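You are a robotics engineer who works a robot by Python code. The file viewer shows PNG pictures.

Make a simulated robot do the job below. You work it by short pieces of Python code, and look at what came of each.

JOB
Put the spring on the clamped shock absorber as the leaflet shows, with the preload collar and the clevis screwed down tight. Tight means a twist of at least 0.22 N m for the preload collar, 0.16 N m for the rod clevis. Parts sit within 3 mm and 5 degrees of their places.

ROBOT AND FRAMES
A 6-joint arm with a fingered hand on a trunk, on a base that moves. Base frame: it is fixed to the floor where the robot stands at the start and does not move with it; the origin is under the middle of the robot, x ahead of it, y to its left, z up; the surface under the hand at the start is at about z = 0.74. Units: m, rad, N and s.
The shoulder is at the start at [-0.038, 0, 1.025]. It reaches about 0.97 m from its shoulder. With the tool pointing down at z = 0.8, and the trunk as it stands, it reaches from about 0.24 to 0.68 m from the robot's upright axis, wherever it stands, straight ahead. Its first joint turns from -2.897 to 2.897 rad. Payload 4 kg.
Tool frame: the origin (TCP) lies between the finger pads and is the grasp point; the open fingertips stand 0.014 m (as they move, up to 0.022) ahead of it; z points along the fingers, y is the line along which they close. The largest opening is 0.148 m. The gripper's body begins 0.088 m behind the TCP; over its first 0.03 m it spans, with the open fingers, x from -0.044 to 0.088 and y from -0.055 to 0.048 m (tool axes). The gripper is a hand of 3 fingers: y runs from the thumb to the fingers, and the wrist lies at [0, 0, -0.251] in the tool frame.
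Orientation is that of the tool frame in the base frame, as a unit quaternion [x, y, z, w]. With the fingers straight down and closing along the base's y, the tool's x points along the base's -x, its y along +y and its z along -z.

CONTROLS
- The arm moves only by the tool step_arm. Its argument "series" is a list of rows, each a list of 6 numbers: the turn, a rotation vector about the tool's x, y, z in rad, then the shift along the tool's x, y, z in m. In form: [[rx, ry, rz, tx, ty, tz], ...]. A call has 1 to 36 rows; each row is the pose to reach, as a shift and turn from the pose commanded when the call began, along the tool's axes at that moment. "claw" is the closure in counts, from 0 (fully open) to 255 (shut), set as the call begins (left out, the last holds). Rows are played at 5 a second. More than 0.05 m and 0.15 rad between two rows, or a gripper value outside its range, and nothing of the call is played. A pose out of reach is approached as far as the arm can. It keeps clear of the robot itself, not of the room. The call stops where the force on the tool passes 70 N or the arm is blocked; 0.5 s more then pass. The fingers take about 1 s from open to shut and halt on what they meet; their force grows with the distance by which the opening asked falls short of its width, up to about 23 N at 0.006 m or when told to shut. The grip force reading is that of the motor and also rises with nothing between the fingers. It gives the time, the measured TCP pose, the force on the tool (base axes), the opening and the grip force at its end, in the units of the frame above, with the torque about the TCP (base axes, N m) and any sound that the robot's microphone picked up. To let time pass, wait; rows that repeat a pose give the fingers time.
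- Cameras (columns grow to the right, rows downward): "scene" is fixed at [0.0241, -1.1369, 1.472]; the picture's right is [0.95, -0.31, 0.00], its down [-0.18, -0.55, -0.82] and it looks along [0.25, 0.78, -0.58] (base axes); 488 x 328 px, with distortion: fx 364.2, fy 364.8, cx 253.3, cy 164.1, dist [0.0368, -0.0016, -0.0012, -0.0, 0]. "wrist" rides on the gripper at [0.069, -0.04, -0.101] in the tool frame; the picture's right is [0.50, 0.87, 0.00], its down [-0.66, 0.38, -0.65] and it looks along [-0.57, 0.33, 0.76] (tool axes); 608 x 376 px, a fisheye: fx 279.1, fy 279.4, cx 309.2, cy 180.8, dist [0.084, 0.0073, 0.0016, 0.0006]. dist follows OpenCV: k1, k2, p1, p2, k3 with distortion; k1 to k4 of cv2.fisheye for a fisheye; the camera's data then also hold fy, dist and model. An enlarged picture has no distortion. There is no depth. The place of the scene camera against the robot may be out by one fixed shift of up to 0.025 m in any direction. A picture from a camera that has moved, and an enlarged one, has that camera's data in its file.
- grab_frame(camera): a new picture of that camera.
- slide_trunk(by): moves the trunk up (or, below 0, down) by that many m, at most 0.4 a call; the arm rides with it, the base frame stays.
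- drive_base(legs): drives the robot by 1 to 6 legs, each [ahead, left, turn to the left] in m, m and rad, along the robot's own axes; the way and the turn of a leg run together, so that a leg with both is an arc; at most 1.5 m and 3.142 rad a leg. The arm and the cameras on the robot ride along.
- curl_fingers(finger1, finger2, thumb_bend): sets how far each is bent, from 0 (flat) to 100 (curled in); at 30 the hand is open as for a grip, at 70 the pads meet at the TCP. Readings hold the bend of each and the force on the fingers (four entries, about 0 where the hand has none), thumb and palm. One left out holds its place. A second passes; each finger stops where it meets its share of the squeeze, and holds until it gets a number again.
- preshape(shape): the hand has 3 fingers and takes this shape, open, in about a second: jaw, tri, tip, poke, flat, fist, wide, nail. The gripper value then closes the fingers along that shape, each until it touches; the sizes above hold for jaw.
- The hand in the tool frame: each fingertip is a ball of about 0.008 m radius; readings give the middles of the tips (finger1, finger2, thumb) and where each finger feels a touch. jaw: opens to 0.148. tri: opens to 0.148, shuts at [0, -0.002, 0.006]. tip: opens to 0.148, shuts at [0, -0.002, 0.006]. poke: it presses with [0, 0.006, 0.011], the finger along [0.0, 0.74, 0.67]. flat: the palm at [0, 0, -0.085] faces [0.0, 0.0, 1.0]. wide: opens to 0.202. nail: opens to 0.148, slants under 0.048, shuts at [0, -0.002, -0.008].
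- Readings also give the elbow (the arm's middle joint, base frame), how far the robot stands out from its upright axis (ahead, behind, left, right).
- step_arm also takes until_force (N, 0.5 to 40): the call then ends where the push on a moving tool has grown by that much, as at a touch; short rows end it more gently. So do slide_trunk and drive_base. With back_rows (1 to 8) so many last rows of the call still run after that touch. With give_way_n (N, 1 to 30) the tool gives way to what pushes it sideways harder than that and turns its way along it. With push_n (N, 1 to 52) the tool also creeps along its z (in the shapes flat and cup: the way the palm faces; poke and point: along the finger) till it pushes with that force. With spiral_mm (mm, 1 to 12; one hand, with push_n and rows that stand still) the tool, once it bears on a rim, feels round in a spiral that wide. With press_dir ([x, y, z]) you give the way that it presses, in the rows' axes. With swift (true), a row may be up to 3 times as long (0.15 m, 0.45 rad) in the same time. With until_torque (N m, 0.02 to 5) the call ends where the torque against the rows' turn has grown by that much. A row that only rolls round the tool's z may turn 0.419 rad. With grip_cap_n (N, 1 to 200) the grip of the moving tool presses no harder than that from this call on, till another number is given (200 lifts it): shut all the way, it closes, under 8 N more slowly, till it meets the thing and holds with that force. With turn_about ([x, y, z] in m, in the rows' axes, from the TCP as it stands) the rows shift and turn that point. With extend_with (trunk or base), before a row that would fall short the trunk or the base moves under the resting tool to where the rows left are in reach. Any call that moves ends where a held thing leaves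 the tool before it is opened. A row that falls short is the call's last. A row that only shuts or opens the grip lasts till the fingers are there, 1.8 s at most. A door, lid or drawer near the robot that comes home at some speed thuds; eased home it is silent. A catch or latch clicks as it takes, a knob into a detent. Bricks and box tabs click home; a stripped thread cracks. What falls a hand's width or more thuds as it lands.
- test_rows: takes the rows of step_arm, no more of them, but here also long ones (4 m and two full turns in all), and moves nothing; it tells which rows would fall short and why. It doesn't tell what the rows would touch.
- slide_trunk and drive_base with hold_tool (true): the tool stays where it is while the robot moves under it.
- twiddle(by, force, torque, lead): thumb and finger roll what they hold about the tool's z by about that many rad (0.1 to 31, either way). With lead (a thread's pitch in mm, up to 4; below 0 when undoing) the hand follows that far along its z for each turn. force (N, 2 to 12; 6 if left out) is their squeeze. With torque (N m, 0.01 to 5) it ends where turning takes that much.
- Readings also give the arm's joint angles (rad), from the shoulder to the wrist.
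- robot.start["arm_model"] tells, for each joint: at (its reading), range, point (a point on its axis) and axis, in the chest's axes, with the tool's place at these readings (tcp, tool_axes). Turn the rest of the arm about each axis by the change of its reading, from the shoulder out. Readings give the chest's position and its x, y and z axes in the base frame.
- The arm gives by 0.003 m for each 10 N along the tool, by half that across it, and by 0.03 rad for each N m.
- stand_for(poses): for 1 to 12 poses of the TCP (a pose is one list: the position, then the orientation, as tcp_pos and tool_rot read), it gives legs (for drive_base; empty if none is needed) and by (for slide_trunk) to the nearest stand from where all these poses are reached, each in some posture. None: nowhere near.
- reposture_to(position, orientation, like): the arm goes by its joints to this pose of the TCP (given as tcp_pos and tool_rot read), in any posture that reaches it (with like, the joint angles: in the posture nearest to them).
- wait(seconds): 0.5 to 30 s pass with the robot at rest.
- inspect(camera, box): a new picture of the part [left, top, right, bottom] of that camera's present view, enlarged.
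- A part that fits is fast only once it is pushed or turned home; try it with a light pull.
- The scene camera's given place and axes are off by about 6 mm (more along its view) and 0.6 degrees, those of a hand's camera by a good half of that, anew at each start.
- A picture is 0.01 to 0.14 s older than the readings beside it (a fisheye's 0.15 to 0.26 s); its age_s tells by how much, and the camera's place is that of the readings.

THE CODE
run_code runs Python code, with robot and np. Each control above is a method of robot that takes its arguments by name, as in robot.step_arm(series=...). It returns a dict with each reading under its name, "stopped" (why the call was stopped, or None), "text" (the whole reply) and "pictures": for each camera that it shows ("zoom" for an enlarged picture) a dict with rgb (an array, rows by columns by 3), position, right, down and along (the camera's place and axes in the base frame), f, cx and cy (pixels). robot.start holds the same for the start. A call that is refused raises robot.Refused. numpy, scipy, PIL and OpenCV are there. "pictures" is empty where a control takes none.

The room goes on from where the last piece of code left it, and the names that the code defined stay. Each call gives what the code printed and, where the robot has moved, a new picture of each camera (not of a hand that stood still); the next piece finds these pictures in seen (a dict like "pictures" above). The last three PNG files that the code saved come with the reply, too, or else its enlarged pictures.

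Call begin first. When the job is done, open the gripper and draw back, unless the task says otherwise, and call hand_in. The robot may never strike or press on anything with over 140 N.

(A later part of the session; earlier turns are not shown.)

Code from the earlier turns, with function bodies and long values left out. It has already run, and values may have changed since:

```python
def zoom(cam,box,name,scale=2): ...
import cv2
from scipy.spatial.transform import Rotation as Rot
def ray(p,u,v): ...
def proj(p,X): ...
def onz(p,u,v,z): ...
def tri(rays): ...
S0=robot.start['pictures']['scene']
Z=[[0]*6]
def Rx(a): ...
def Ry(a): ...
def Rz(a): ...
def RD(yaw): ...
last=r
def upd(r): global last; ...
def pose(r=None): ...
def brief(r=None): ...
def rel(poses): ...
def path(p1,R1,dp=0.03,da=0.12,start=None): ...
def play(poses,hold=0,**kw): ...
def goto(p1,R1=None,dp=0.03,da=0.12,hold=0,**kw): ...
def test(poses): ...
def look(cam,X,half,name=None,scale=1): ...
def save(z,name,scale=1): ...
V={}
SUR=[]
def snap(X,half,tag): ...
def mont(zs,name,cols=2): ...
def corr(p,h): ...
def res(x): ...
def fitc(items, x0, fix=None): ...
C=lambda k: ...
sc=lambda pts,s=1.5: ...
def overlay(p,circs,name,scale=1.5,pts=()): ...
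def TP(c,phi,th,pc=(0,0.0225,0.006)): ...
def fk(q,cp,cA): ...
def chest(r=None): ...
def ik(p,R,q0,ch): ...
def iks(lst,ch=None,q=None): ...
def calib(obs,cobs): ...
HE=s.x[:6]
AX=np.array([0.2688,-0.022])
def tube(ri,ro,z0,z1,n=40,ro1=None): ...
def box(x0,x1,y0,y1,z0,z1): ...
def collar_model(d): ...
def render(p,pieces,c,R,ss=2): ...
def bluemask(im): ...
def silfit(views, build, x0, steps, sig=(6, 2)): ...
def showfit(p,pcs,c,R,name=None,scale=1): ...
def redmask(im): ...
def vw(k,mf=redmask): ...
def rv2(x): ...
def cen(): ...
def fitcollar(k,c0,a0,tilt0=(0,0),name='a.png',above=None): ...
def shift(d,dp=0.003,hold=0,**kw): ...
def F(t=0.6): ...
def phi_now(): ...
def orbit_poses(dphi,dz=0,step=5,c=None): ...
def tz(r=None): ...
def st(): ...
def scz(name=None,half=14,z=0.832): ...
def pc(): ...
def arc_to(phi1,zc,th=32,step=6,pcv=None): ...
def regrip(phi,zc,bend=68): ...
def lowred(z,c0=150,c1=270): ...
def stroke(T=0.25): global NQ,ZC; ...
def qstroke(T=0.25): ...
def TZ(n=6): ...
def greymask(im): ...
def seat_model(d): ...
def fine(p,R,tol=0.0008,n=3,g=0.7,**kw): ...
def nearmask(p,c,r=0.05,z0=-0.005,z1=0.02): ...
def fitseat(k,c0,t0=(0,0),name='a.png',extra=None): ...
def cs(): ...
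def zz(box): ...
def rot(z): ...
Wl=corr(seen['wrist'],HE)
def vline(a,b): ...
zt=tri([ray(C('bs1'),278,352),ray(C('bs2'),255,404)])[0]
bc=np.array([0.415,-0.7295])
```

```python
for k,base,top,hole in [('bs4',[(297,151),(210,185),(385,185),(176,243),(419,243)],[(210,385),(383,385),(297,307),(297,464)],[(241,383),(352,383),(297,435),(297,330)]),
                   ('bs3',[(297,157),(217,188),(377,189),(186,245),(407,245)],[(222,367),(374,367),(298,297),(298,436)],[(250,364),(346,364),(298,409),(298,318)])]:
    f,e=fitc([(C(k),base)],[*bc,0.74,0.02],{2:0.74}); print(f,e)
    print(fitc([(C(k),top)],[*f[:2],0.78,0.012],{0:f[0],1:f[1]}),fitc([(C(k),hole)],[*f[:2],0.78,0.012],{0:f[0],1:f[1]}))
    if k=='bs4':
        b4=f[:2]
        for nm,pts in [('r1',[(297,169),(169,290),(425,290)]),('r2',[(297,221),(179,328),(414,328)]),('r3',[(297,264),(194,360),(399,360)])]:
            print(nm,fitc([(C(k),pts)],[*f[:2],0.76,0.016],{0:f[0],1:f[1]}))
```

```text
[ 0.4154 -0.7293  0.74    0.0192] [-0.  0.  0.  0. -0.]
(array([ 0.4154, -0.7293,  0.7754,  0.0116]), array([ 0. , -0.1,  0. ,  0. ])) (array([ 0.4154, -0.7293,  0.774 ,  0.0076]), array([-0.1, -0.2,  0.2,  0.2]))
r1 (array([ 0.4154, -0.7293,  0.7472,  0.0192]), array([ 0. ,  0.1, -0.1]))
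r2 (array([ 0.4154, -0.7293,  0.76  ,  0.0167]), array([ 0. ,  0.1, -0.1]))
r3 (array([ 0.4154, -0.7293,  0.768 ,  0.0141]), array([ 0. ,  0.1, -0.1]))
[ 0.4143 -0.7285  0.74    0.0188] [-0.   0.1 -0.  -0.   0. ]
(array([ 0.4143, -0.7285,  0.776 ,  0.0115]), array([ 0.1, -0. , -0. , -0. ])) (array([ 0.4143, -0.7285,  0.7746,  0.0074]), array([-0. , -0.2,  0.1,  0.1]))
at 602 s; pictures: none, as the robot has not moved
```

```python
bc=np.array([0.415,-0.729])
upd(robot.step_arm(series=Z*3,claw=160))
goto([*bc,0.79],RD(1.4),dp=0.008,until_force=3,hold=1); fine([*bc,0.79],RD(1.4))
snap([*bc,0.76],75,'bs5'); overlay(C('bs5'),[(*bc,0.74,0.019),(*bc,0.776,0.0116)],'a.png',1)
def creammask(im):
    im=im.astype(float); return ((im[...,1]>0.8*im[...,0])&(im[...,2]<0.78*im[...,0])&(im[...,0]>50)).astype(np.float32)
BM=tube(0,0.019,0,0.007)+tube(0,0.0135,0.011,0.0195,ro1=0.0167)+tube(0,0.0167,0.0195,0.025,ro1=0.013)+tube(0,0.014,0.028,0.036,ro1=0.0116)
v=vw('bs5',creammask); v=(v[0],v[1],v[2]|~nearmask(v[0],[*bc,0.74],0.026,-0.005,0.042))
x,e=silfit([v],lambda x:(BM,np.r_[x[:2],0.74],np.eye(3)),bc,[2e-4]*2); print(x,e)
assert np.linalg.norm(x-bc)<0.003 and e<300
bc=(bc+x)/2
goto([*bc,0.7615],RD(1.4),dp=0.004,until_force=2,hold=1); fine([*bc,0.7615],RD(1.4)); brief()
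upd(robot.step_arm(series=Z*6,claw=255,grip_cap_n=7)); brief(); print(last['fingertips'],last['grasp_force'])
shift([0,0,0.03],0.006); brief()
z=look('scene',[*bc,0.79],20,'b.png',2)
```

```text
[ 0.4142 -0.7281] 32.60636901855469
t609 p [ 0.4146 -0.7289  0.762 ] z [-0.0005  0.0056 -1.    ] yaw 1.402 F [0.7, 0.2, 0.5] T [-0.01, -0.04, 0.01] w 0.0546 ff [0.0, 0.0, 0.0, 0.0, 0.0, 0.1] j [ 0.34  0.86  0.    1.14  0.08  0.96 -0.56]  
t611 p [ 0.4144 -0.7288  0.762 ] z [-0.0005  0.0056 -1.    ] yaw 1.402 F [-0.18, -0.14, 0.22] T [-0.02, 0.03, -0.03] w 0.0307 ff [4.7, 4.6, 0.0, 0.0, 4.6, 0.1] j [ 0.34  0.86  0.    1.14  0.08  0.96 -0.56]  
   > touch: [[0.0153, 0.0089, 0.0072], [-0.0153, 0.0097, 0.0071], [0.0004, -0.0163, 0.0075]]
[[0.0199, 0.0116, 0.0066], [-0.0204, 0.0119, 0.0067], [0.0004, -0.0223, 0.0062]] 5.0
t613 p [ 0.4155 -0.7281  0.7927] z [-0.0005  0.0056 -1.    ] yaw 1.402 F [-0.5, 0.5, -0.2] T [0.0, 0.01, 0.02] w 0.0307 ff [4.6, 4.5, 0.0, 0.0, 4.6, 0.1] j [ 0.34  0.82  0.    1.14  0.08  1.01 -0.56]  
   > touch: [[0.0146, 0.0093, 0.007], [-0.0161, 0.0096, 0.0072], [-0.0005, -0.0169, 0.0068]]
at 613 s; pictures: scene, wrist, a.png, b.png
```

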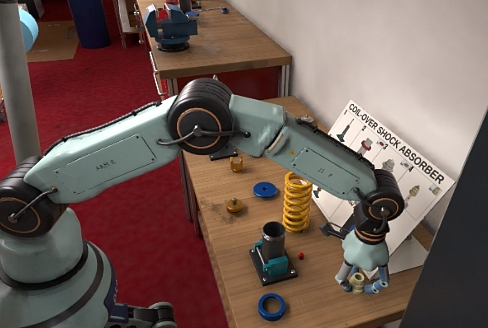

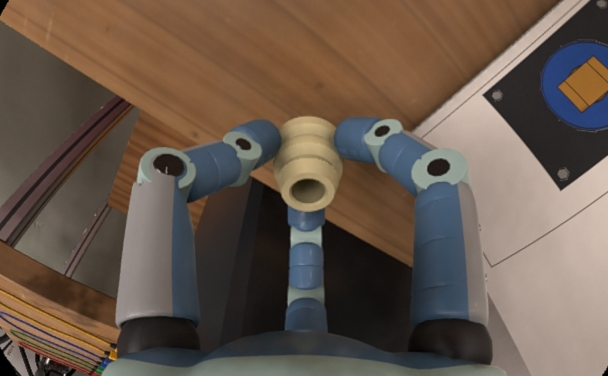

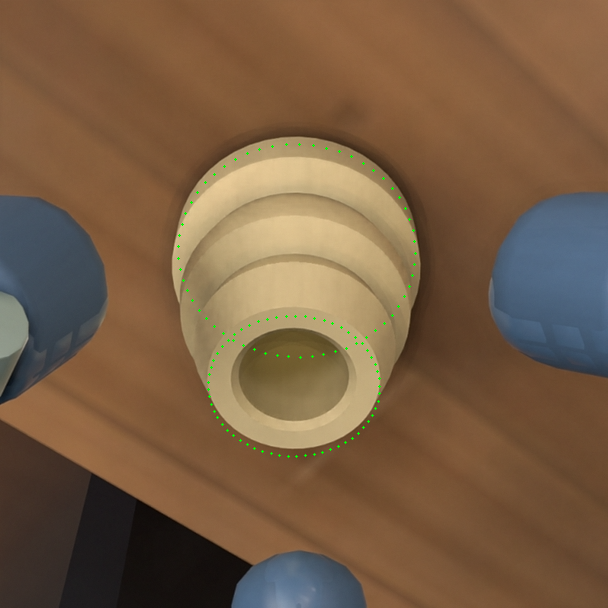

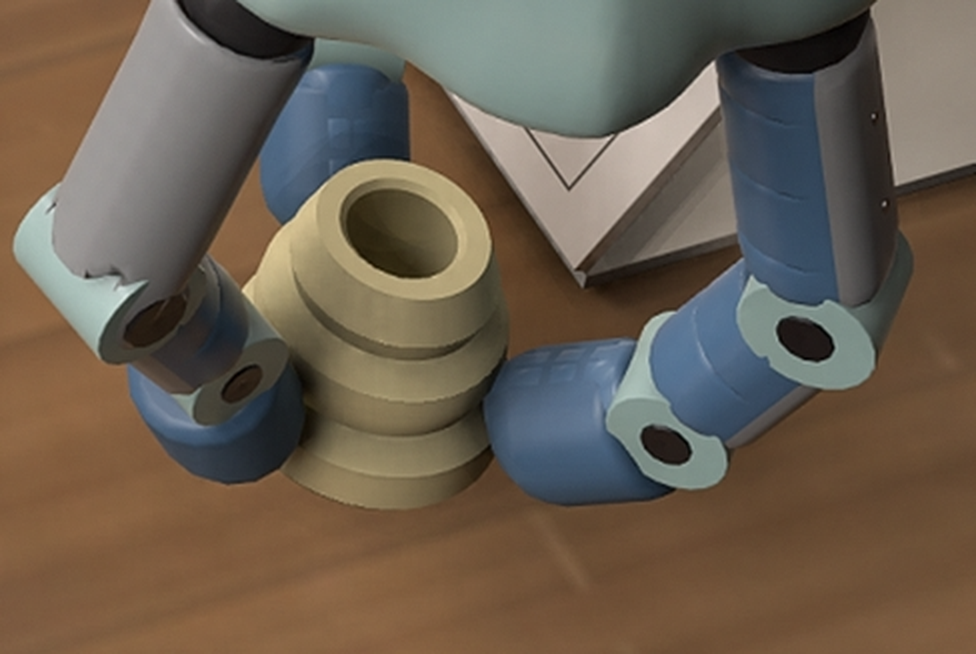

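```python
Ms=[];Ps=[]
for z in SUR:
    p,R=z['tcp']; Ps.append(R.T@(z['position']-p)); Ms.append(R.T@np.stack([z['right'],z['down'],z['along']],1))
CP=np.mean(Ps,0); CMt=Rot.from_matrix(np.array(Ms)).mean().as_matrix(); print(CP,np.std(Ps,0))
def CT(k):
    q=dict(V[k]); q['position']=CP; q['right'],q['down'],q['along']=CMt.T; return corr(q,HE)
def CW(k):
    q=CT(k); p,R=V[k]['tcp']; q['position']=p+R@q['position']
    for n in('right','down','along'): q[n]=R@q[n]
    return q
goto([0.40,-0.72,0.92],RD(1.4),dp=0.02)
goto([0.30,-0.60,1.12],RD(1.4),dp=0.025); brief()
upd(robot.drive_base(legs=[[-0.02,0.33,0.02]])); brief(); print(last['robot x, y, heading'])
goto([*AX,1.075],RD(1.4),dp=0.02,hold=1); fine([*AX,1.07],RD(1.4)); brief()
snap([*AX,1.05],70,'b1'); save(V['b1'],'a.png',1.5)
V['b1S']=look('scene',[*AX,1.045],18,'b.png',2)
```

```text
[ 0.0685 -0.0403 -0.099 ] [0.0009 0.0011 0.0009]
t617 p [ 0.2975 -0.5979  1.1197] z [ 0.0005 -0.0056 -1.    ] yaw 1.391 F [-0.2, 1.3, 0.1] T [0.02, 0.0, 0.01] w 0.0312 ff [4.3, 4.0, 0.0, 0.1, 4.2, 0.1] j [ 0.19  0.13  0.    1.36  0.03  1.47 -0.38]  
   > touch: [[0.0159, 0.0092, 0.0068], [-0.0158, 0.01, 0.0064], [0.0004, -0.0171, 0.0067]]
t621 p [ 0.2822 -0.2529  1.1191] z [-0.0028 -0.0003 -1.    ] yaw 1.374 F [-0.8, 0.1, 1.0] T [-0.04, 0.03, -0.01] w 0.0314 ff [4.5, 4.1, 0.1, 0.1, 4.5, 0.1] j [ 0.19  0.13  0.    1.36  0.03  1.47 -0.39]  
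   > touch: [[0.0144, 0.0095, 0.0064], [-0.0156, 0.0099, 0.0074], [0.0001, -0.0163, 0.0065]]
[-0.1703, -0.1716, -0.0]
t625 p [ 0.2689 -0.0218  1.0702] z [-0.0085 -0.0007 -1.    ] yaw 1.394 F [0.0, -0.1, -0.5] T [0.02, 0.0, -0.02] w 0.0314 ff [4.6, 4.2, 0.0, 0.0, 4.3, 0.0] j [-0.35  0.15  0.    1.48 -0.06  1.34  0.18]  
   > touch: [[0.0147, 0.0092, 0.0072], [-0.0152, 0.0096, 0.0072], [-0.0002, -0.017, 0.007]]
at 625 s; pictures: scene, wrist, a.png, b.png
```

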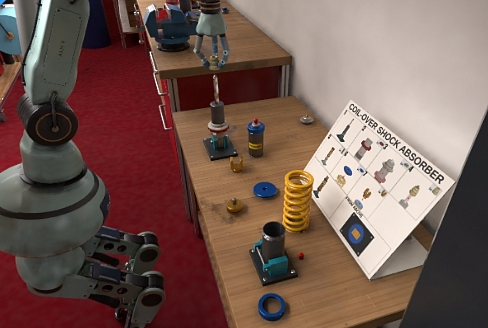

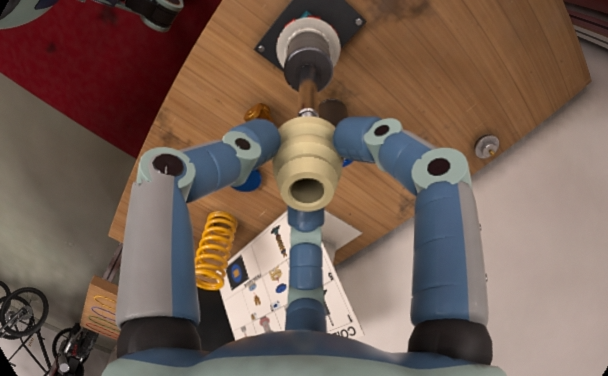

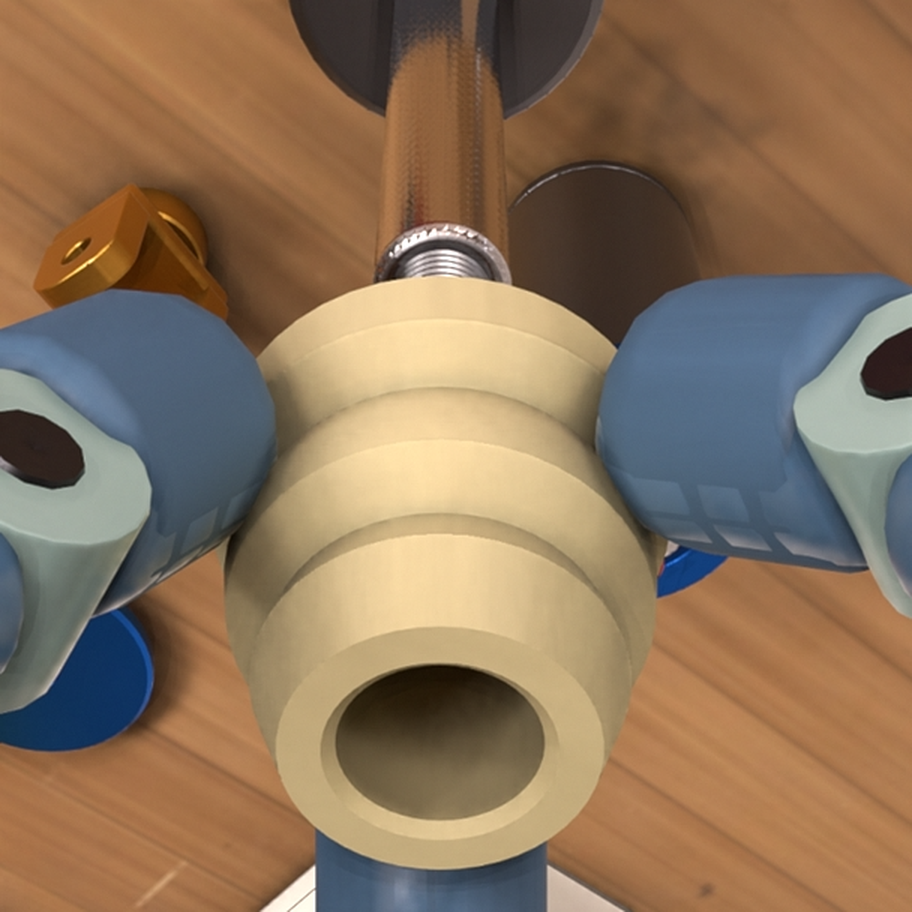

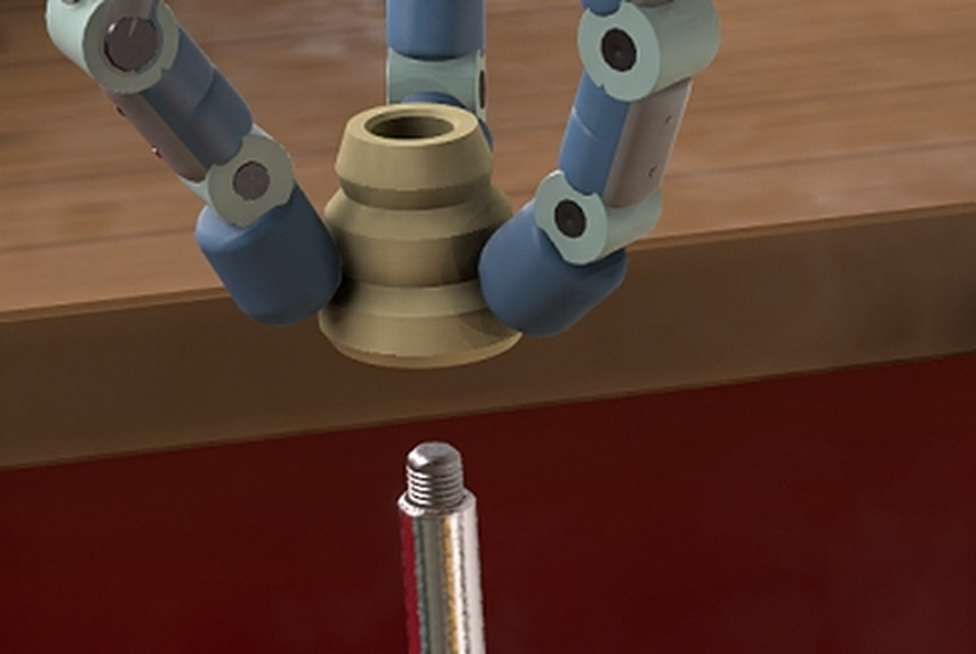

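```python
p,R=pose(); goto(p+[0.0008,-0.0005,-0.015],RD(1.4),dp=0.004,hold=1); brief()
r=shift([0,0,-0.04],0.0015,until_force=3); brief(); print(F())
snap([*AX,pose()[0][2]-0.01],70,'b2'); save(V['b2'],'a.png',1.5)
V['b2S']=look('scene',[*AX,1.015],18,'b.png',2)
```

```text
t627 p [ 0.2678 -0.0227  1.0562] z [-0.0013 -0.0015 -1.    ] yaw 1.402 F [-0.2, -0.4, 0.4] T [-0.02, 0.01, 0.0] w 0.0314 ff [4.7, 4.2, 0.1, 0.0, 4.2, 0.0] j [-0.34  0.15  0.    1.52 -0.07  1.29  0.19]  
   > touch: [[0.0144, 0.0091, 0.0077], [-0.0163, 0.0095, 0.0077], [-0.0003, -0.0166, 0.0069]]
t633 p [ 0.2686 -0.0225  1.0155] z [-0.0013 -0.0015 -1.    ] yaw 1.402 F [-0.3, 0.8, -0.1] T [0.02, 0.0, 0.01] w 0.0314 ff [5.3, 4.5, 0.0, 0.0, 5.0, 0.0] j [-0.34  0.18  0.    1.6  -0.07  1.19  0.19]  
   > touch: [[0.016, 0.0088, 0.007], [-0.0149, 0.0097, 0.0072], [0.0007, -0.0169, 0.0075]]
[-0.56  0.45  0.15]
at 634 s; pictures: scene, wrist, a.png, b.png
```

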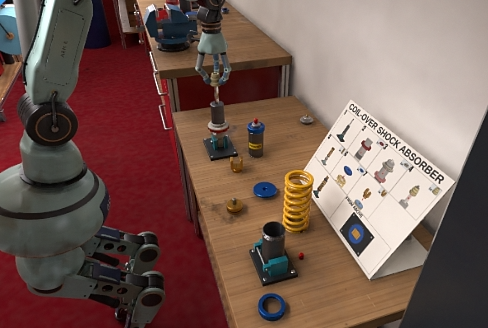

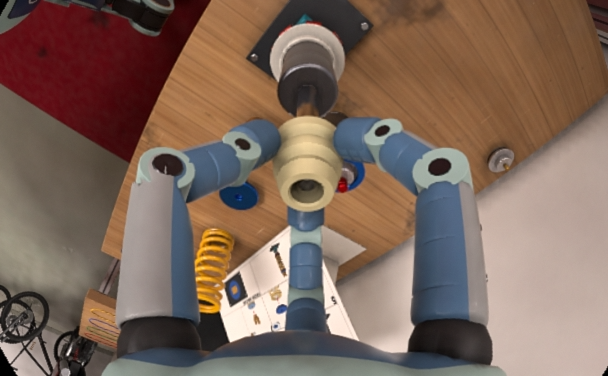

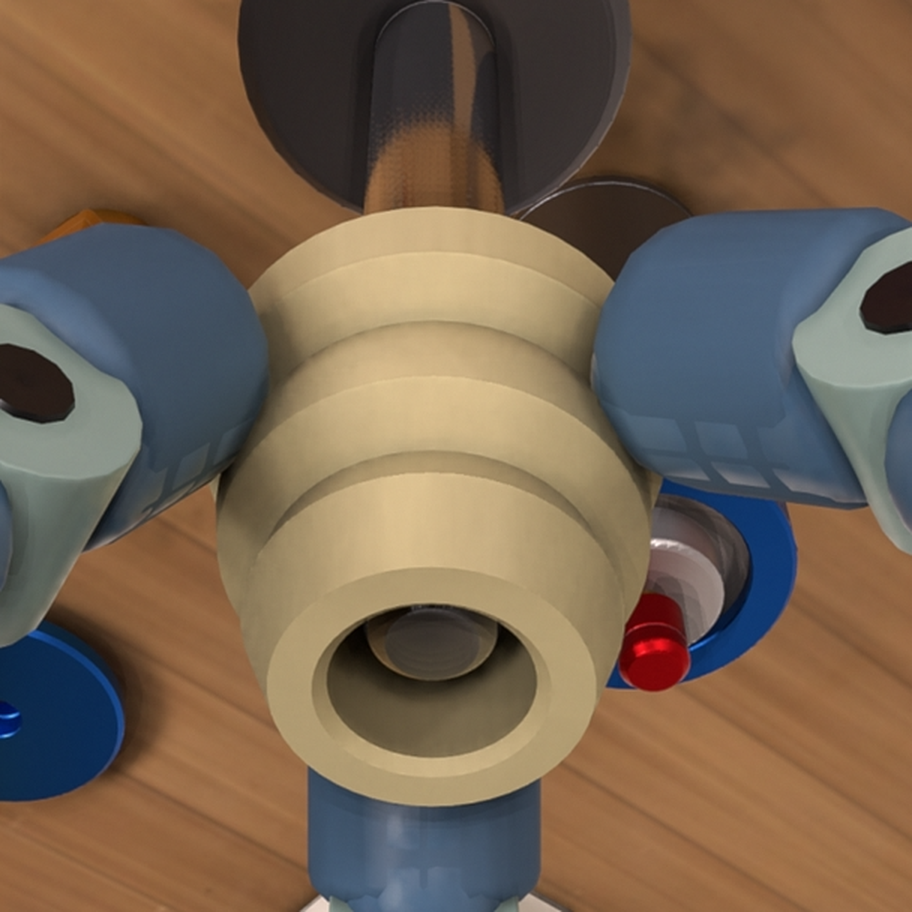

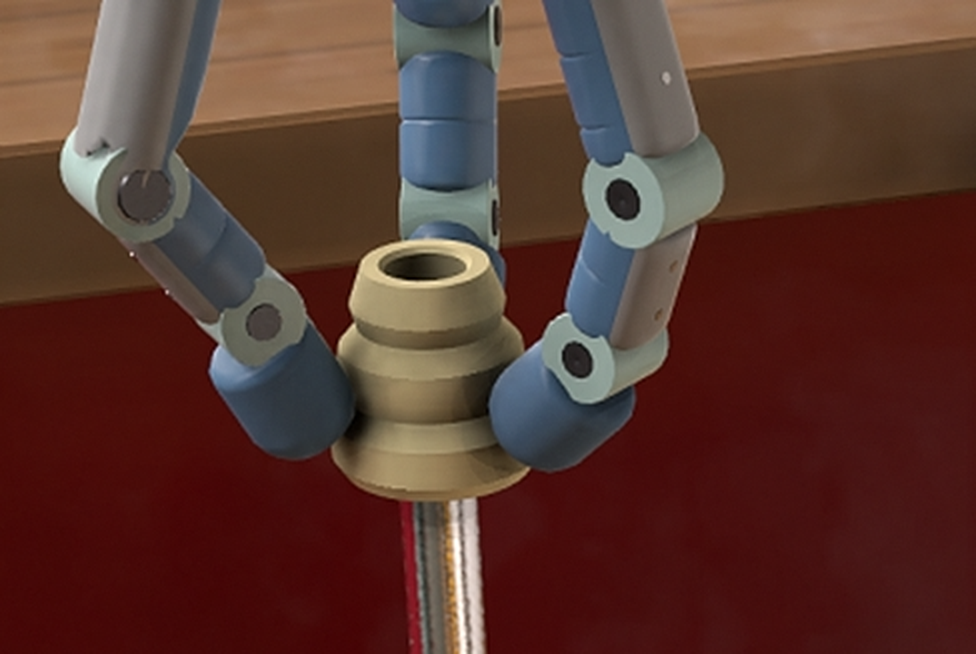

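```python
r=shift([0,0,0.956-pose()[0][2]],0.003,until_force=4); brief(); print(F())
if not r['stopped']:
    r=shift([0,0,-0.015],0.001,until_force=2.5); brief(); print(F())
V['b2S']=look('scene',[*AX,0.975],30,'b.png',2)
```

```text
t638 p [ 0.2685 -0.0228  0.9565] z [ 0.0015 -0.0013 -1.    ] yaw 1.402 F [-0.8, 0.5, 1.1] T [-0.01, -0.01, -0.03] w 0.0309 ff [5.0, 4.4, 0.0, 0.0, 4.3, 0.0] j [-0.33  0.23  0.    1.7  -0.07  1.03  0.19]  
   > touch: [[0.0143, 0.0088, 0.0073], [-0.0151, 0.0102, 0.0071], [0.0002, -0.0175, 0.0073]]
[-0.34  0.3   0.17]
t641 p [ 0.2685 -0.0216  0.9514] z [-0.0013 -0.0015 -1.    ] yaw 1.402 F [-0.7, 0.6, 0.1] T [0.04, 0.05, -0.04] w 0.0309 ff [5.4, 4.3, 0.1, 0.1, 4.9, 0.0] j [-0.33  0.24  0.    1.7  -0.07  1.02  0.19] STOP: stopped in row 8: the force on the tool changed by as much as was asked; the commanded pose now lies on the row's line, as far along as the tool got
   > touch: [[0.0156, 0.0085, 0.0066], [-0.0146, 0.0107, 0.0075], [-0.0003, -0.0173, 0.0073]]
   > stopped in row 8: the force on the tool changed by as much as was asked; the commanded pose now lies on the row's line, as far along as the tool got
[-1.39  2.03 -0.48]
at 641 s; pictures: scene, wrist, b.png
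```

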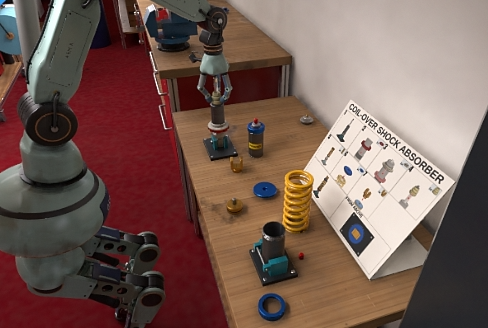

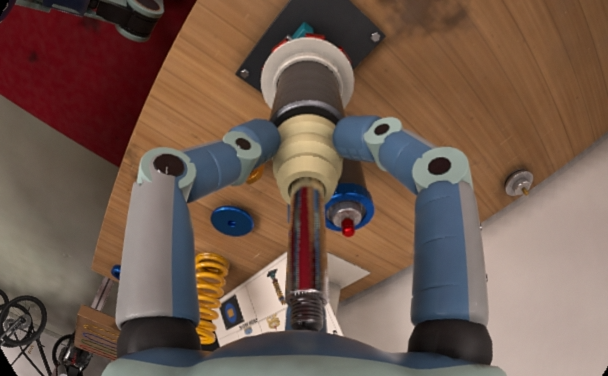

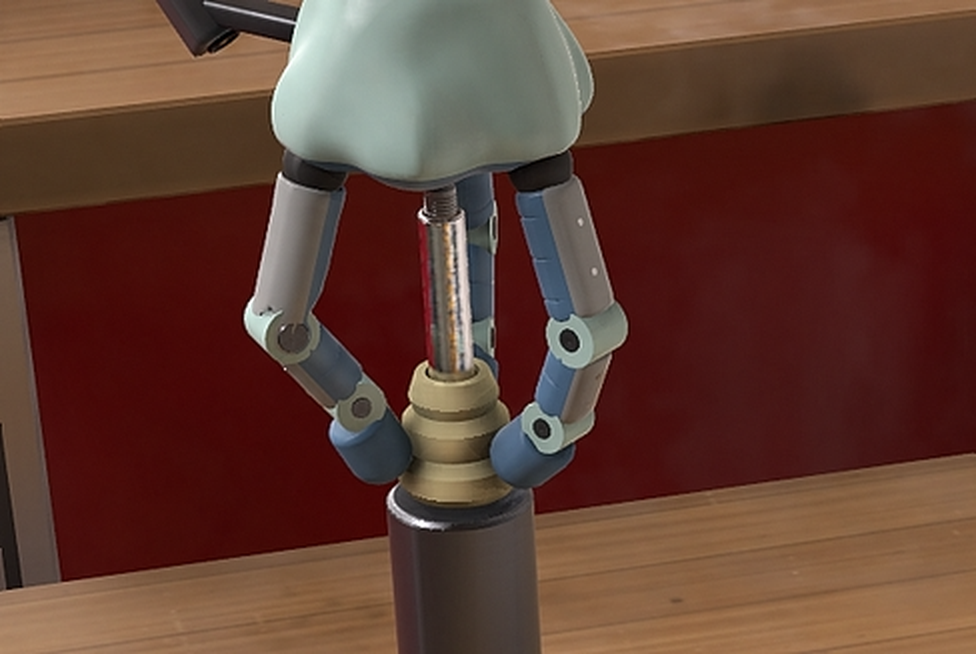

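```python
shift([-0.0004,0.0006,-0.001]); print(F(),pose()[0])
for i in range(8):
    shift([0,0,-0.0012]); f=F(); print(f,pose()[0],last['finger forces'])
    if f[2]>2.5: break
upd(robot.step_arm(series=Z*5,claw=110)); brief()
goto([*AX,1.07],RD(1.4),dp=0.012); brief()
V['b3S']=look('scene',[*AX,0.94],16,'b.png',2)
```

```text
[-0.49  0.91  0.37] [ 0.2686 -0.0222  0.9497]
[-0.51  0.47  0.07] [ 0.2688 -0.0222  0.9479] [4.5, 4.2, 0.0, 0.0, 3.7, 0.1]
[ 0.19 -0.1  -0.05] [ 0.2684 -0.0224  0.9466] [4.4, 4.2, 0.1, 0.1, 3.7, 0.0]
[-0.25 -0.26  4.02] [ 0.2682 -0.0224  0.9462] [6.6, 6.2, 0.0, 0.0, 6.1, 0.0]
t648 p [ 0.2676 -0.0228  0.9456] z [ 0.0015 -0.0013 -1.    ] yaw 1.402 F [-0.09, 0.01, 1.04] T [0.0, -0.01, 0.04] w 0.0839 ff [0.0, 0.0, 0.0, 0.0, 0.0, 0.0] j [-0.33  0.24  0.    1.71 -0.07  1.01  0.19]  
t651 p [ 0.2709 -0.0226  1.0706] z [ 0.0015 -0.0013 -1.    ] yaw 1.402 F [0.0, 0.2, 0.1] T [-0.02, -0.01, -0.01] w 0.084 ff [0.1, 0.0, 0.0, 0.0, 0.0, 0.0] j [-0.35  0.15  0.    1.48 -0.07  1.34  0.19]
at 651 s; pictures: scene, wrist, b.png
```

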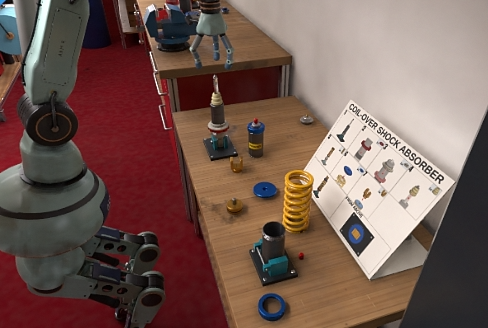

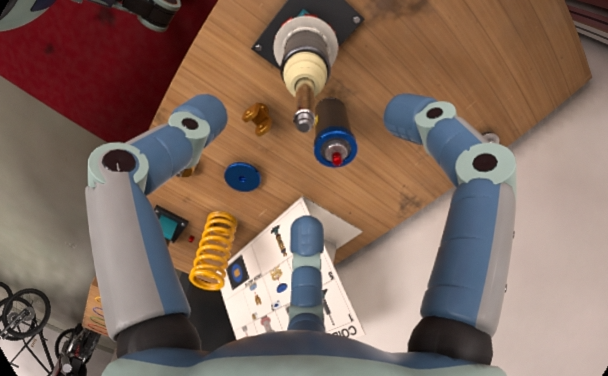

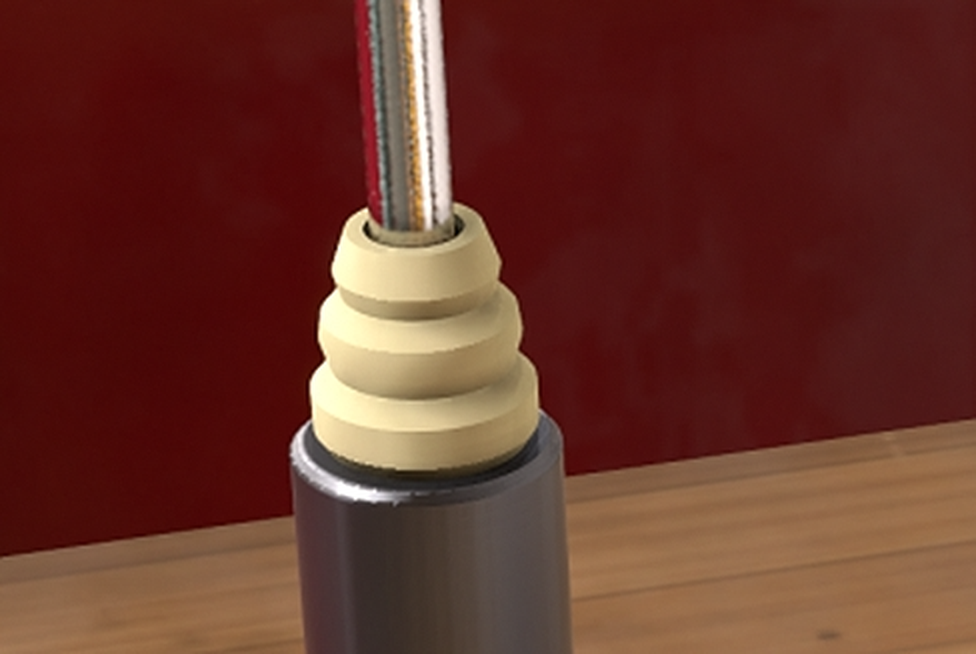

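```python
upd(robot.step_arm(series=Z*3,claw=60))
goto([0.30,-0.33,1.07],RD(1.4),dp=0.03); brief()
snap([0.37,-0.47,0.85],70,'sp2')
goto([0.365,-0.47,0.98],RD(1.4),dp=0.02); brief()
snap([0.37,-0.47,0.86],95,'sp3'); mont([V['sp2'],V['sp3']],'a.png')
```

```text
t655 p [ 0.3014 -0.3302  1.0708] z [-0.0018  0.0041 -1.    ] yaw 1.402 F [0.5, 0.2, -0.4] T [-0.02, 0.02, 0.01] w 0.1118 ff [0.1, 0.1, 0.0, 0.1, 0.0, 0.1] j [ 0.34  0.25  0.    1.33  0.07  1.38 -0.52]  
t657 p [ 0.3633 -0.4686  0.9788] z [-0.0033  0.0054 -1.    ] yaw 1.394 F [0.6, -0.1, -1.1] T [-0.01, 0.03, -0.01] w 0.1118 ff [0.0, 0.0, 0.0, 0.0, 0.0, 0.1] j [ 0.52  0.66  0.    0.91  0.1   1.41 -0.7 ]
at 658 s; pictures: scene, wrist, a.png
```

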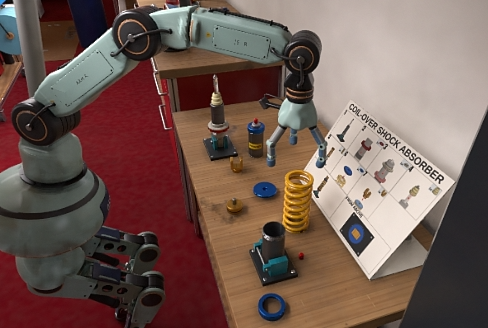

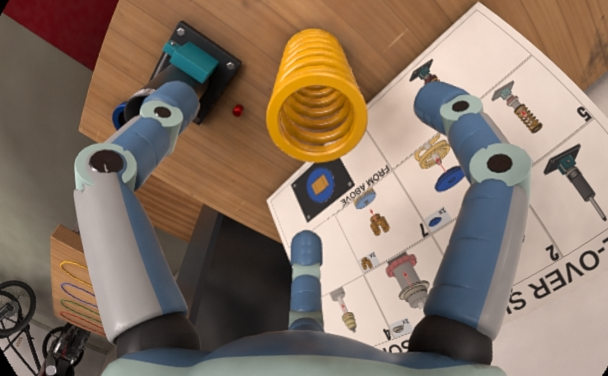

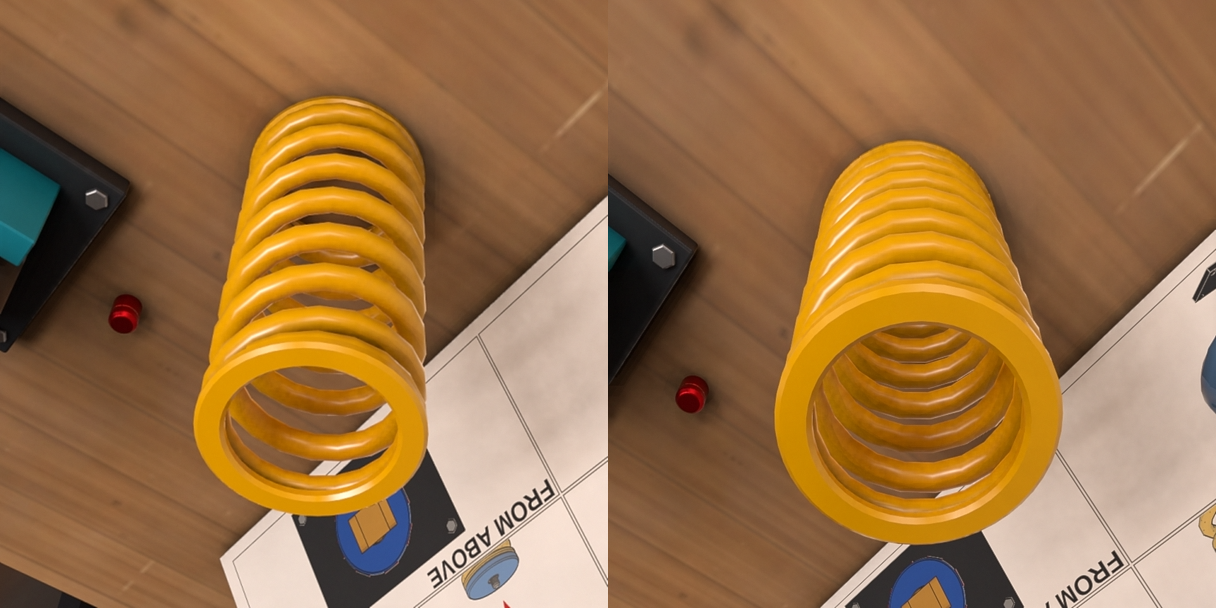

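```python
def yelmask(im):
    im=im.astype(float); m=((im[...,2]<0.28*im[...,0])&(im[...,1]>0.5*im[...,0])&(im[...,0]>70)).astype(np.uint8)
    n,l,s_,_=cv2.connectedComponentsWithStats(m); k=1+np.argmax(s_[1:,4]); pts=np.argwhere(l==k)[:,::-1]
    o=np.zeros_like(m); cv2.fillConvexPoly(o,cv2.convexHull(pts.astype(np.int32)),1); return o.astype(np.float32)
for k in ('sp1','sp2','sp3'):
    q=C(k); x,e=silfit([(q,yelmask(q['rgb']),np.zeros((608,608),bool))],lambda x:(tube(0,x[2],0,x[3]),np.r_[x[:2],0.74],np.eye(3)),[0.37,-0.47,0.037,0.165],[2e-4]*4,sig=(12,6,2)); print(k,x,e)
sp=x
print(fitc([(C('sp3'),[(200,418),(424,418),(312,321),(312,524)])],[*x[:2],0.9,0.028],{2:0.74+x[3]}))
print(fitc([(C('sp3'),[(207,420),(414,420),(312,512)])],[*x[:2],0.9,0.028],{2:0.74+x[3]-0.002}))
```

```text
sp1 [ 0.3777 -0.4735  0.0372  0.162 ] 18.65541648864746
sp2 [ 0.378  -0.4741  0.037   0.1633] 258.8509826660156
sp3 [ 0.3777 -0.4752  0.0372  0.1621] 11.879539489746094
(array([ 0.3792, -0.4756,  0.9021,  0.0291]), array([-0.1, -0.1,  0.1,  0.1]))
(array([ 0.3786, -0.4753,  0.9001,  0.027 ]), array([0., 0., 0.]))
at 658 s; pictures: none, as the robot has not moved
```

```python
sc_=np.array([0.378,-0.4747])
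goto([*sc_,0.93],RD(1.4),dp=0.01,claw=75,hold=1); fine([*sc_,0.93],RD(1.4))
snap([*sc_,0.88],120,'sp4'); q=C('sp4')
x,e=silfit([(q,yelmask(q['rgb']),bluemask(q['rgb']))],lambda x:(tube(0,0.0372,0,0.1623),np.r_[x[:2],0.74],np.eye(3)),sc_,[2e-4]*2,sig=(8,2)); print(x,e)
assert np.linalg.norm(x-sc_)<0.003
sc_=(x+sc_)/2
goto([*sc_,0.9015],RD(1.4),dp=0.005,until_force=2,hold=1); fine([*sc_,0.9015],RD(1.4)); brief()
upd(robot.step_arm(series=Z*6,claw=255,grip_cap_n=7)); brief(); print(last['fingertips'],last['grasp_force'])
upd(robot.step_arm(series=Z*4,claw=255,grip_cap_n=15)); brief(); print(last['fingertips'],last['grasp_force'])
shift([0,0,0.012],0.003,hold=2); brief(); print(F())
z=look('scene',[*sc_,0.84],45,'b.png',2)
```

```text
[ 0.3779 -0.4749] 27.389448165893555
t663 p [ 0.3789 -0.4744  0.901 ] z [ 0.0039  0.0046 -1.    ] yaw 1.404 F [-0.2, 0.0, -0.6] T [-0.02, -0.02, 0.03] w 0.1043 ff [0.0, 0.0, 0.1, 0.0, 0.2, 0.0] j [ 0.5   0.75  0.    0.96  0.1   1.26 -0.69]  
t667 p [ 0.3781 -0.4747  0.902 ] z [ 0.0054  0.0033 -1.    ] yaw 1.405 F [1.03, 0.07, 0.29] T [0.0, -0.02, -0.01] w 0.0729 ff [5.1, 5.1, 0.0, 0.0, 0.0, 0.0] j [ 0.5   0.75  0.    0.96  0.1   1.26 -0.69]  
   > touch: [[0.0318, 0.0165, 0.0059], [-0.0321, 0.0174, 0.0061], -]
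[[0.0368, 0.0194, 0.0061], [-0.0371, 0.0191, 0.0063], [-0.0003, -0.0476, 0.0055]] 7.3
t668 p [ 0.3782 -0.4747  0.9017] z [ 0.0052  0.0061 -1.    ] yaw 1.405 F [1.83, 0.07, 0.18] T [0.03, -0.03, -0.02] w 0.0708 ff [11.9, 11.9, 0.0, 0.1, 6.4, 0.1] j [ 0.5   0.75  0.    0.96  0.1   1.26 -0.69]  
   > touch: [[0.0324, 0.0165, 0.0049], [-0.0316, 0.0163, 0.0049], [-0.0011, -0.0402, 0.0056]]
[[0.0364, 0.0176, 0.0054], [-0.0367, 0.0192, 0.0055], [0.0001, -0.0449, 0.0051]] 14.6
t669 p [ 0.3784 -0.474   0.9121] z [ 0.0039  0.0046 -1.    ] yaw 1.404 F [0.26, 0.04, -8.28] T [-0.02, -0.03, -0.01] w 0.0708 ff [11.2, 11.4, 0.0, 0.0, 7.1, 0.0] j [ 0.5   0.74  0.    0.94  0.1   1.29 -0.69]  
   > touch: [[0.0318, 0.0152, 0.005], [-0.0323, 0.0158, 0.0063], [-0.0012, -0.0397, 0.0051]]
[-0.25 -0.13 -8.27]
at 670 s; pictures: scene, wrist, b.png
```

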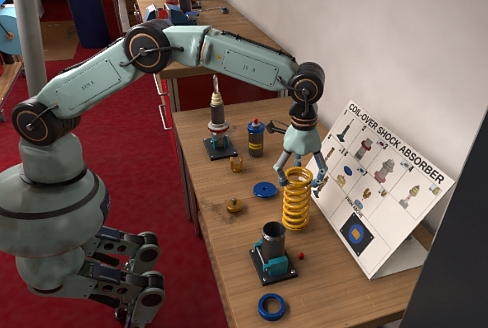

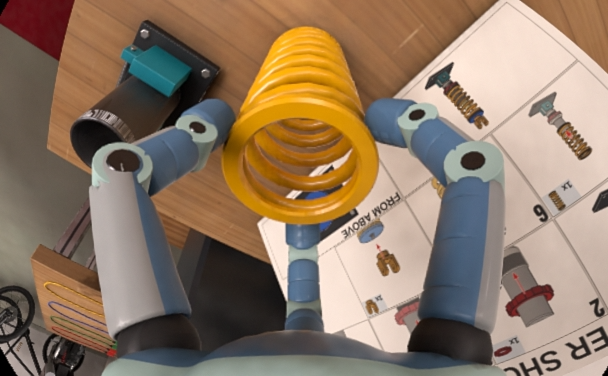

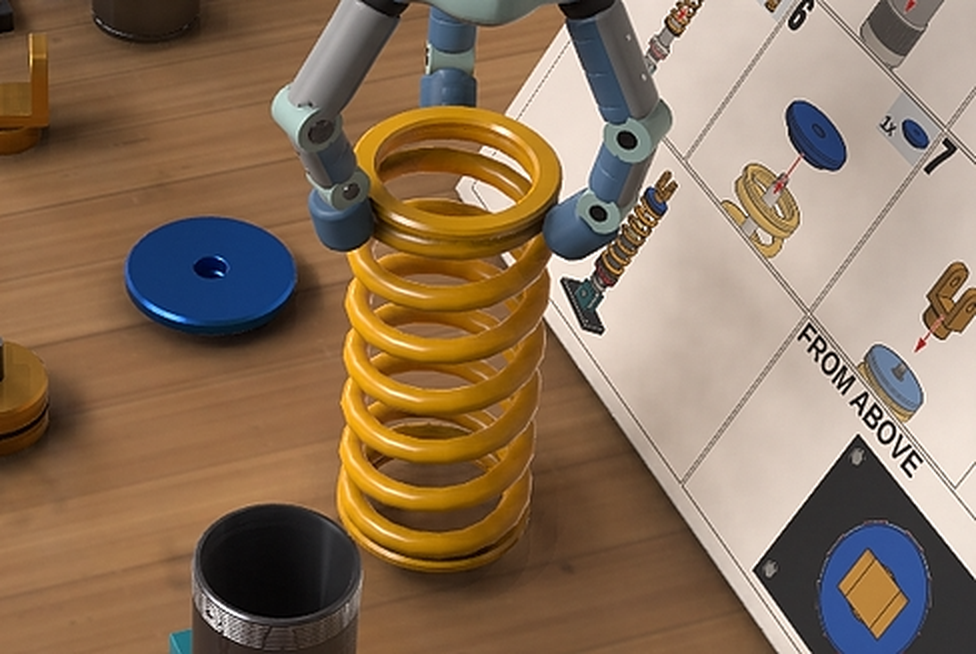

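```python
upd(robot.step_arm(series=Z*4,claw=255,grip_cap_n=21)); brief(); print(last['fingertips'],last['grasp_force'])
SPM=tube(0,0.0372,-0.1623,0)
def fitspring(k,x0=None,name='a.png',ig0=None):
    q=CT(k); ig=bluemask(q['rgb'])
    if ig0 is not None: ig|=ig0
    m=yelmask(q['rgb'])
    x,e=silfit([(q,m,ig)],lambda x:(SPM,x[:3],rv2(x[3:5])@np.diag([1,-1,-1])),x0 if x0 is not None else [0,-0.003,0,0,0],[2e-4]*3+[.004]*2,sig=(8,4,2))
    ax=rv2(x[3:5])[:,2]; print('spring top',x[:3],'axis',ax,'bottom',x[:3]+0.1623*ax,round(e))
    showfit(q,SPM,x[:3],rv2(x[3:5])@np.diag([1,-1,-1]),name,1.5)
    return x,ax
upd(robot.wait(seconds=2))
snap([*sc_,0.875],118,'sp5'); xs,ax=fitspring('sp5')
z=look('scene',[*sc_,0.84],45,'b.png',2)
```

```text
t671 p [ 0.3784 -0.4739  0.912 ] z [ 0.0039  0.0046 -1.    ] yaw 1.404 F [0.31, -0.25, -8.39] T [0.01, 0.01, -0.03] w 0.0702 ff [16.1, 16.6, 0.0, 0.0, 11.7, 0.0] j [ 0.5   0.74  0.    0.94  0.1   1.29 -0.69]  
   > touch: [[0.032, 0.015, 0.0051], [-0.0322, 0.0154, 0.005], [-0.0012, -0.0398, 0.0059]]
[[0.0364, 0.0176, 0.0054], [-0.0359, 0.0175, 0.0048], [-0.0002, -0.0454, 0.0048]] 21.1
spring top [-0.0021 -0.0033 -0.0013] axis [0.0053 0.0092 0.9999] bottom [-0.0013 -0.0018  0.161 ] 29
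at 673 s; pictures: scene, wrist, a.png, b.png
```

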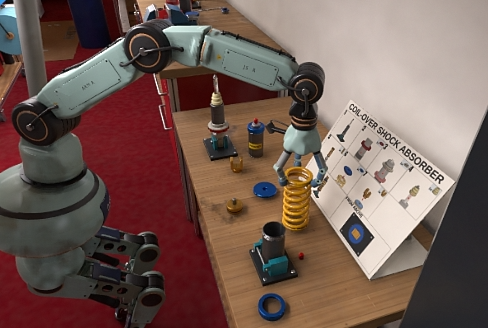

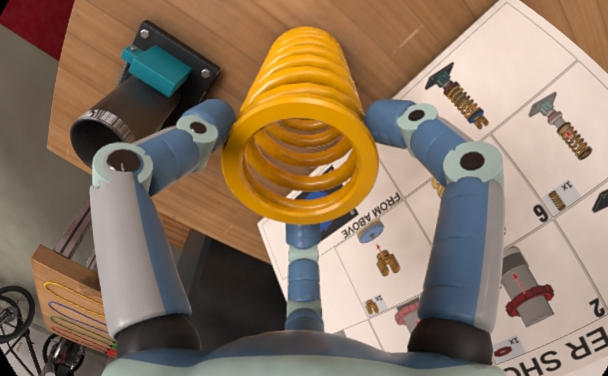

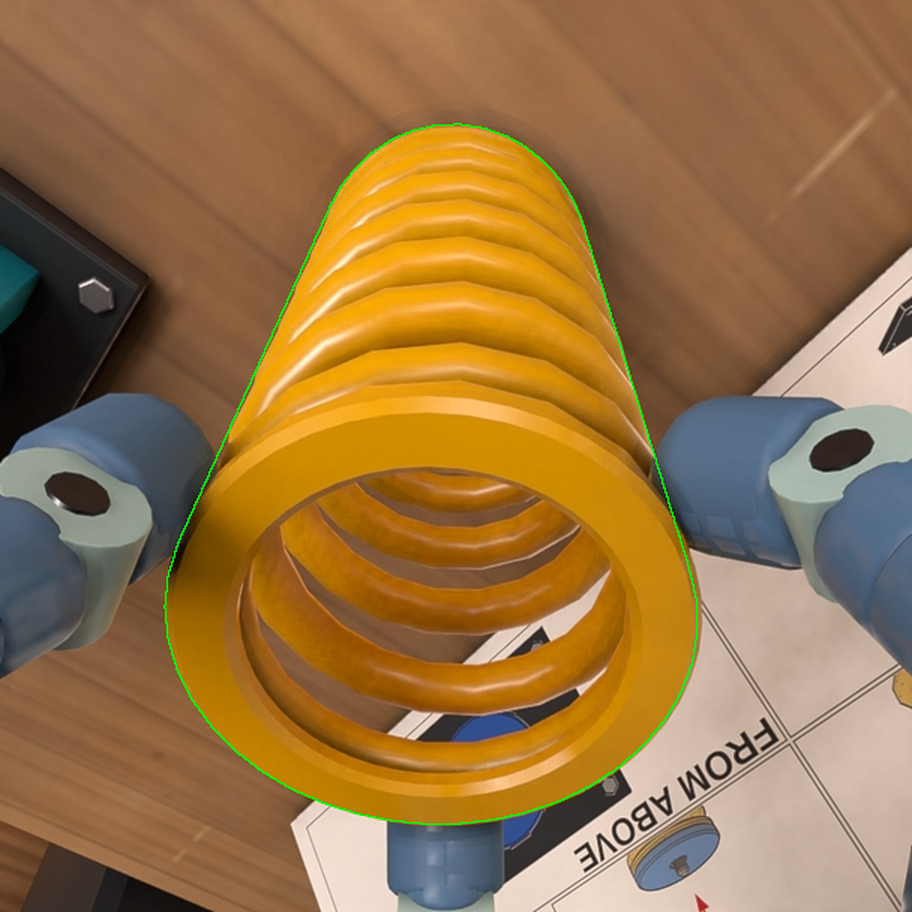

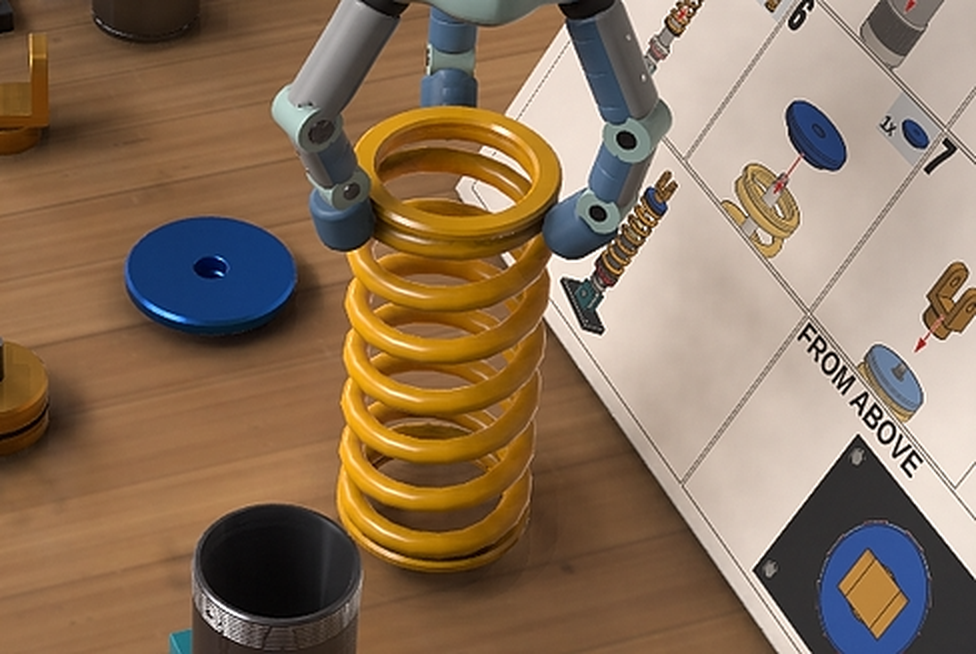

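```python
SB=xs[:3]+0.1623*ax
def SPP(z,yaw=1.4,R=None):
    R=RD(yaw) if R is None else R
    return np.r_[AX,z]-R@SB,R
ps=path(np.array([0.37,-0.465,1.0]),RD(1.4),dp=0.01)
ps+=path(np.array([0.28,-0.28,1.14]),RD(1.4),dp=0.014,start=ps[-1])
ps+=path(np.array([0.268,-0.15,1.21]),RD(1.4),dp=0.014,start=ps[-1])
ps+=path(*SPP(1.048),dp=0.012,start=ps[-1])
print(test(ps[::3]+[ps[-1]]))
```

```text
every row is in reach
fingertips at the last pose, as now bent (base frame): [[0.28, 0.018, 1.204], [0.294, -0.053, 1.204], [0.224, -0.028, 1.204]]
at 673 s; pictures: scene, wrist
```

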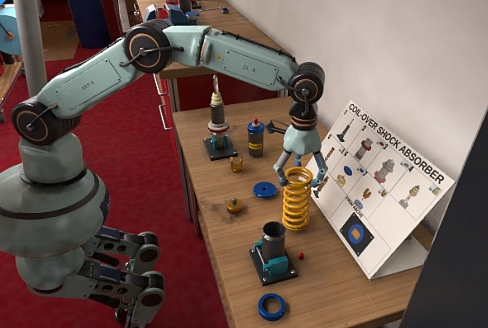

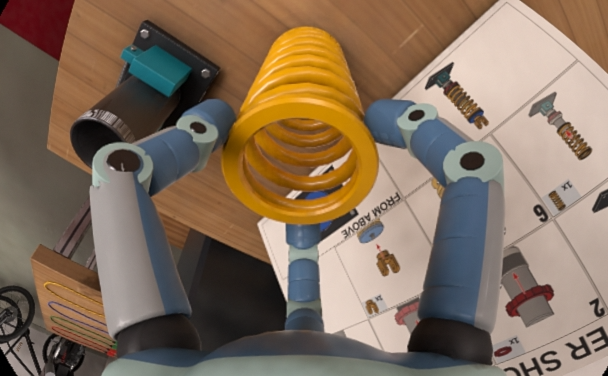

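```python
play(ps[:-6],hold=1); brief()
p,R=pose(); snap(p+[0,0,-0.035],118,'sp6'); xs,ax=fitspring('sp6',xs)
assert abs(xs[2]+0.0013)<0.003 and p[2]>1.2
SB=xs[:3]+0.1623*ax
goto(*SPP(1.045),dp=0.01,hold=2); brief()
z=look('scene',[*AX,1.03],40,'b.png',2)
```

```text
t683 p [ 0.2679 -0.0902  1.2092] z [-0.0036  0.0082 -1.    ] yaw 1.397 F [0.6, 0.5, -8.9] T [0.0, -0.05, 0.0] w 0.0701 ff [15.8, 17.3, 0.0, 0.0, 13.7, 0.0] j [-0.2   0.12  0.    1.1  -0.03  1.73  0.02]  
   > touch: [[0.0312, 0.0149, 0.0049], [-0.0329, 0.0158, 0.0053], [-0.0006, -0.0414, 0.0047]]
spring top [-0.0025 -0.0041 -0.0007] axis [0.0112 0.0174 0.9998] bottom [-0.0007 -0.0013  0.1616] 36
t685 p [ 0.2709 -0.0215  1.2063] z [-0.0024 -0.0059 -1.    ] yaw 1.405 F [0.17, -0.04, -8.67] T [0.0, -0.04, 0.05] w 0.0702 ff [15.7, 16.4, 0.0, 0.1, 14.1, 0.0] j [-0.37  0.19  0.    1.03 -0.08  1.75  0.18]  
   > touch: [[0.0305, 0.0157, 0.0049], [-0.0315, 0.0153, 0.0046], [-0.0014, -0.0417, 0.0063]]
at 685 s; pictures: scene, wrist, a.png, b.png
```

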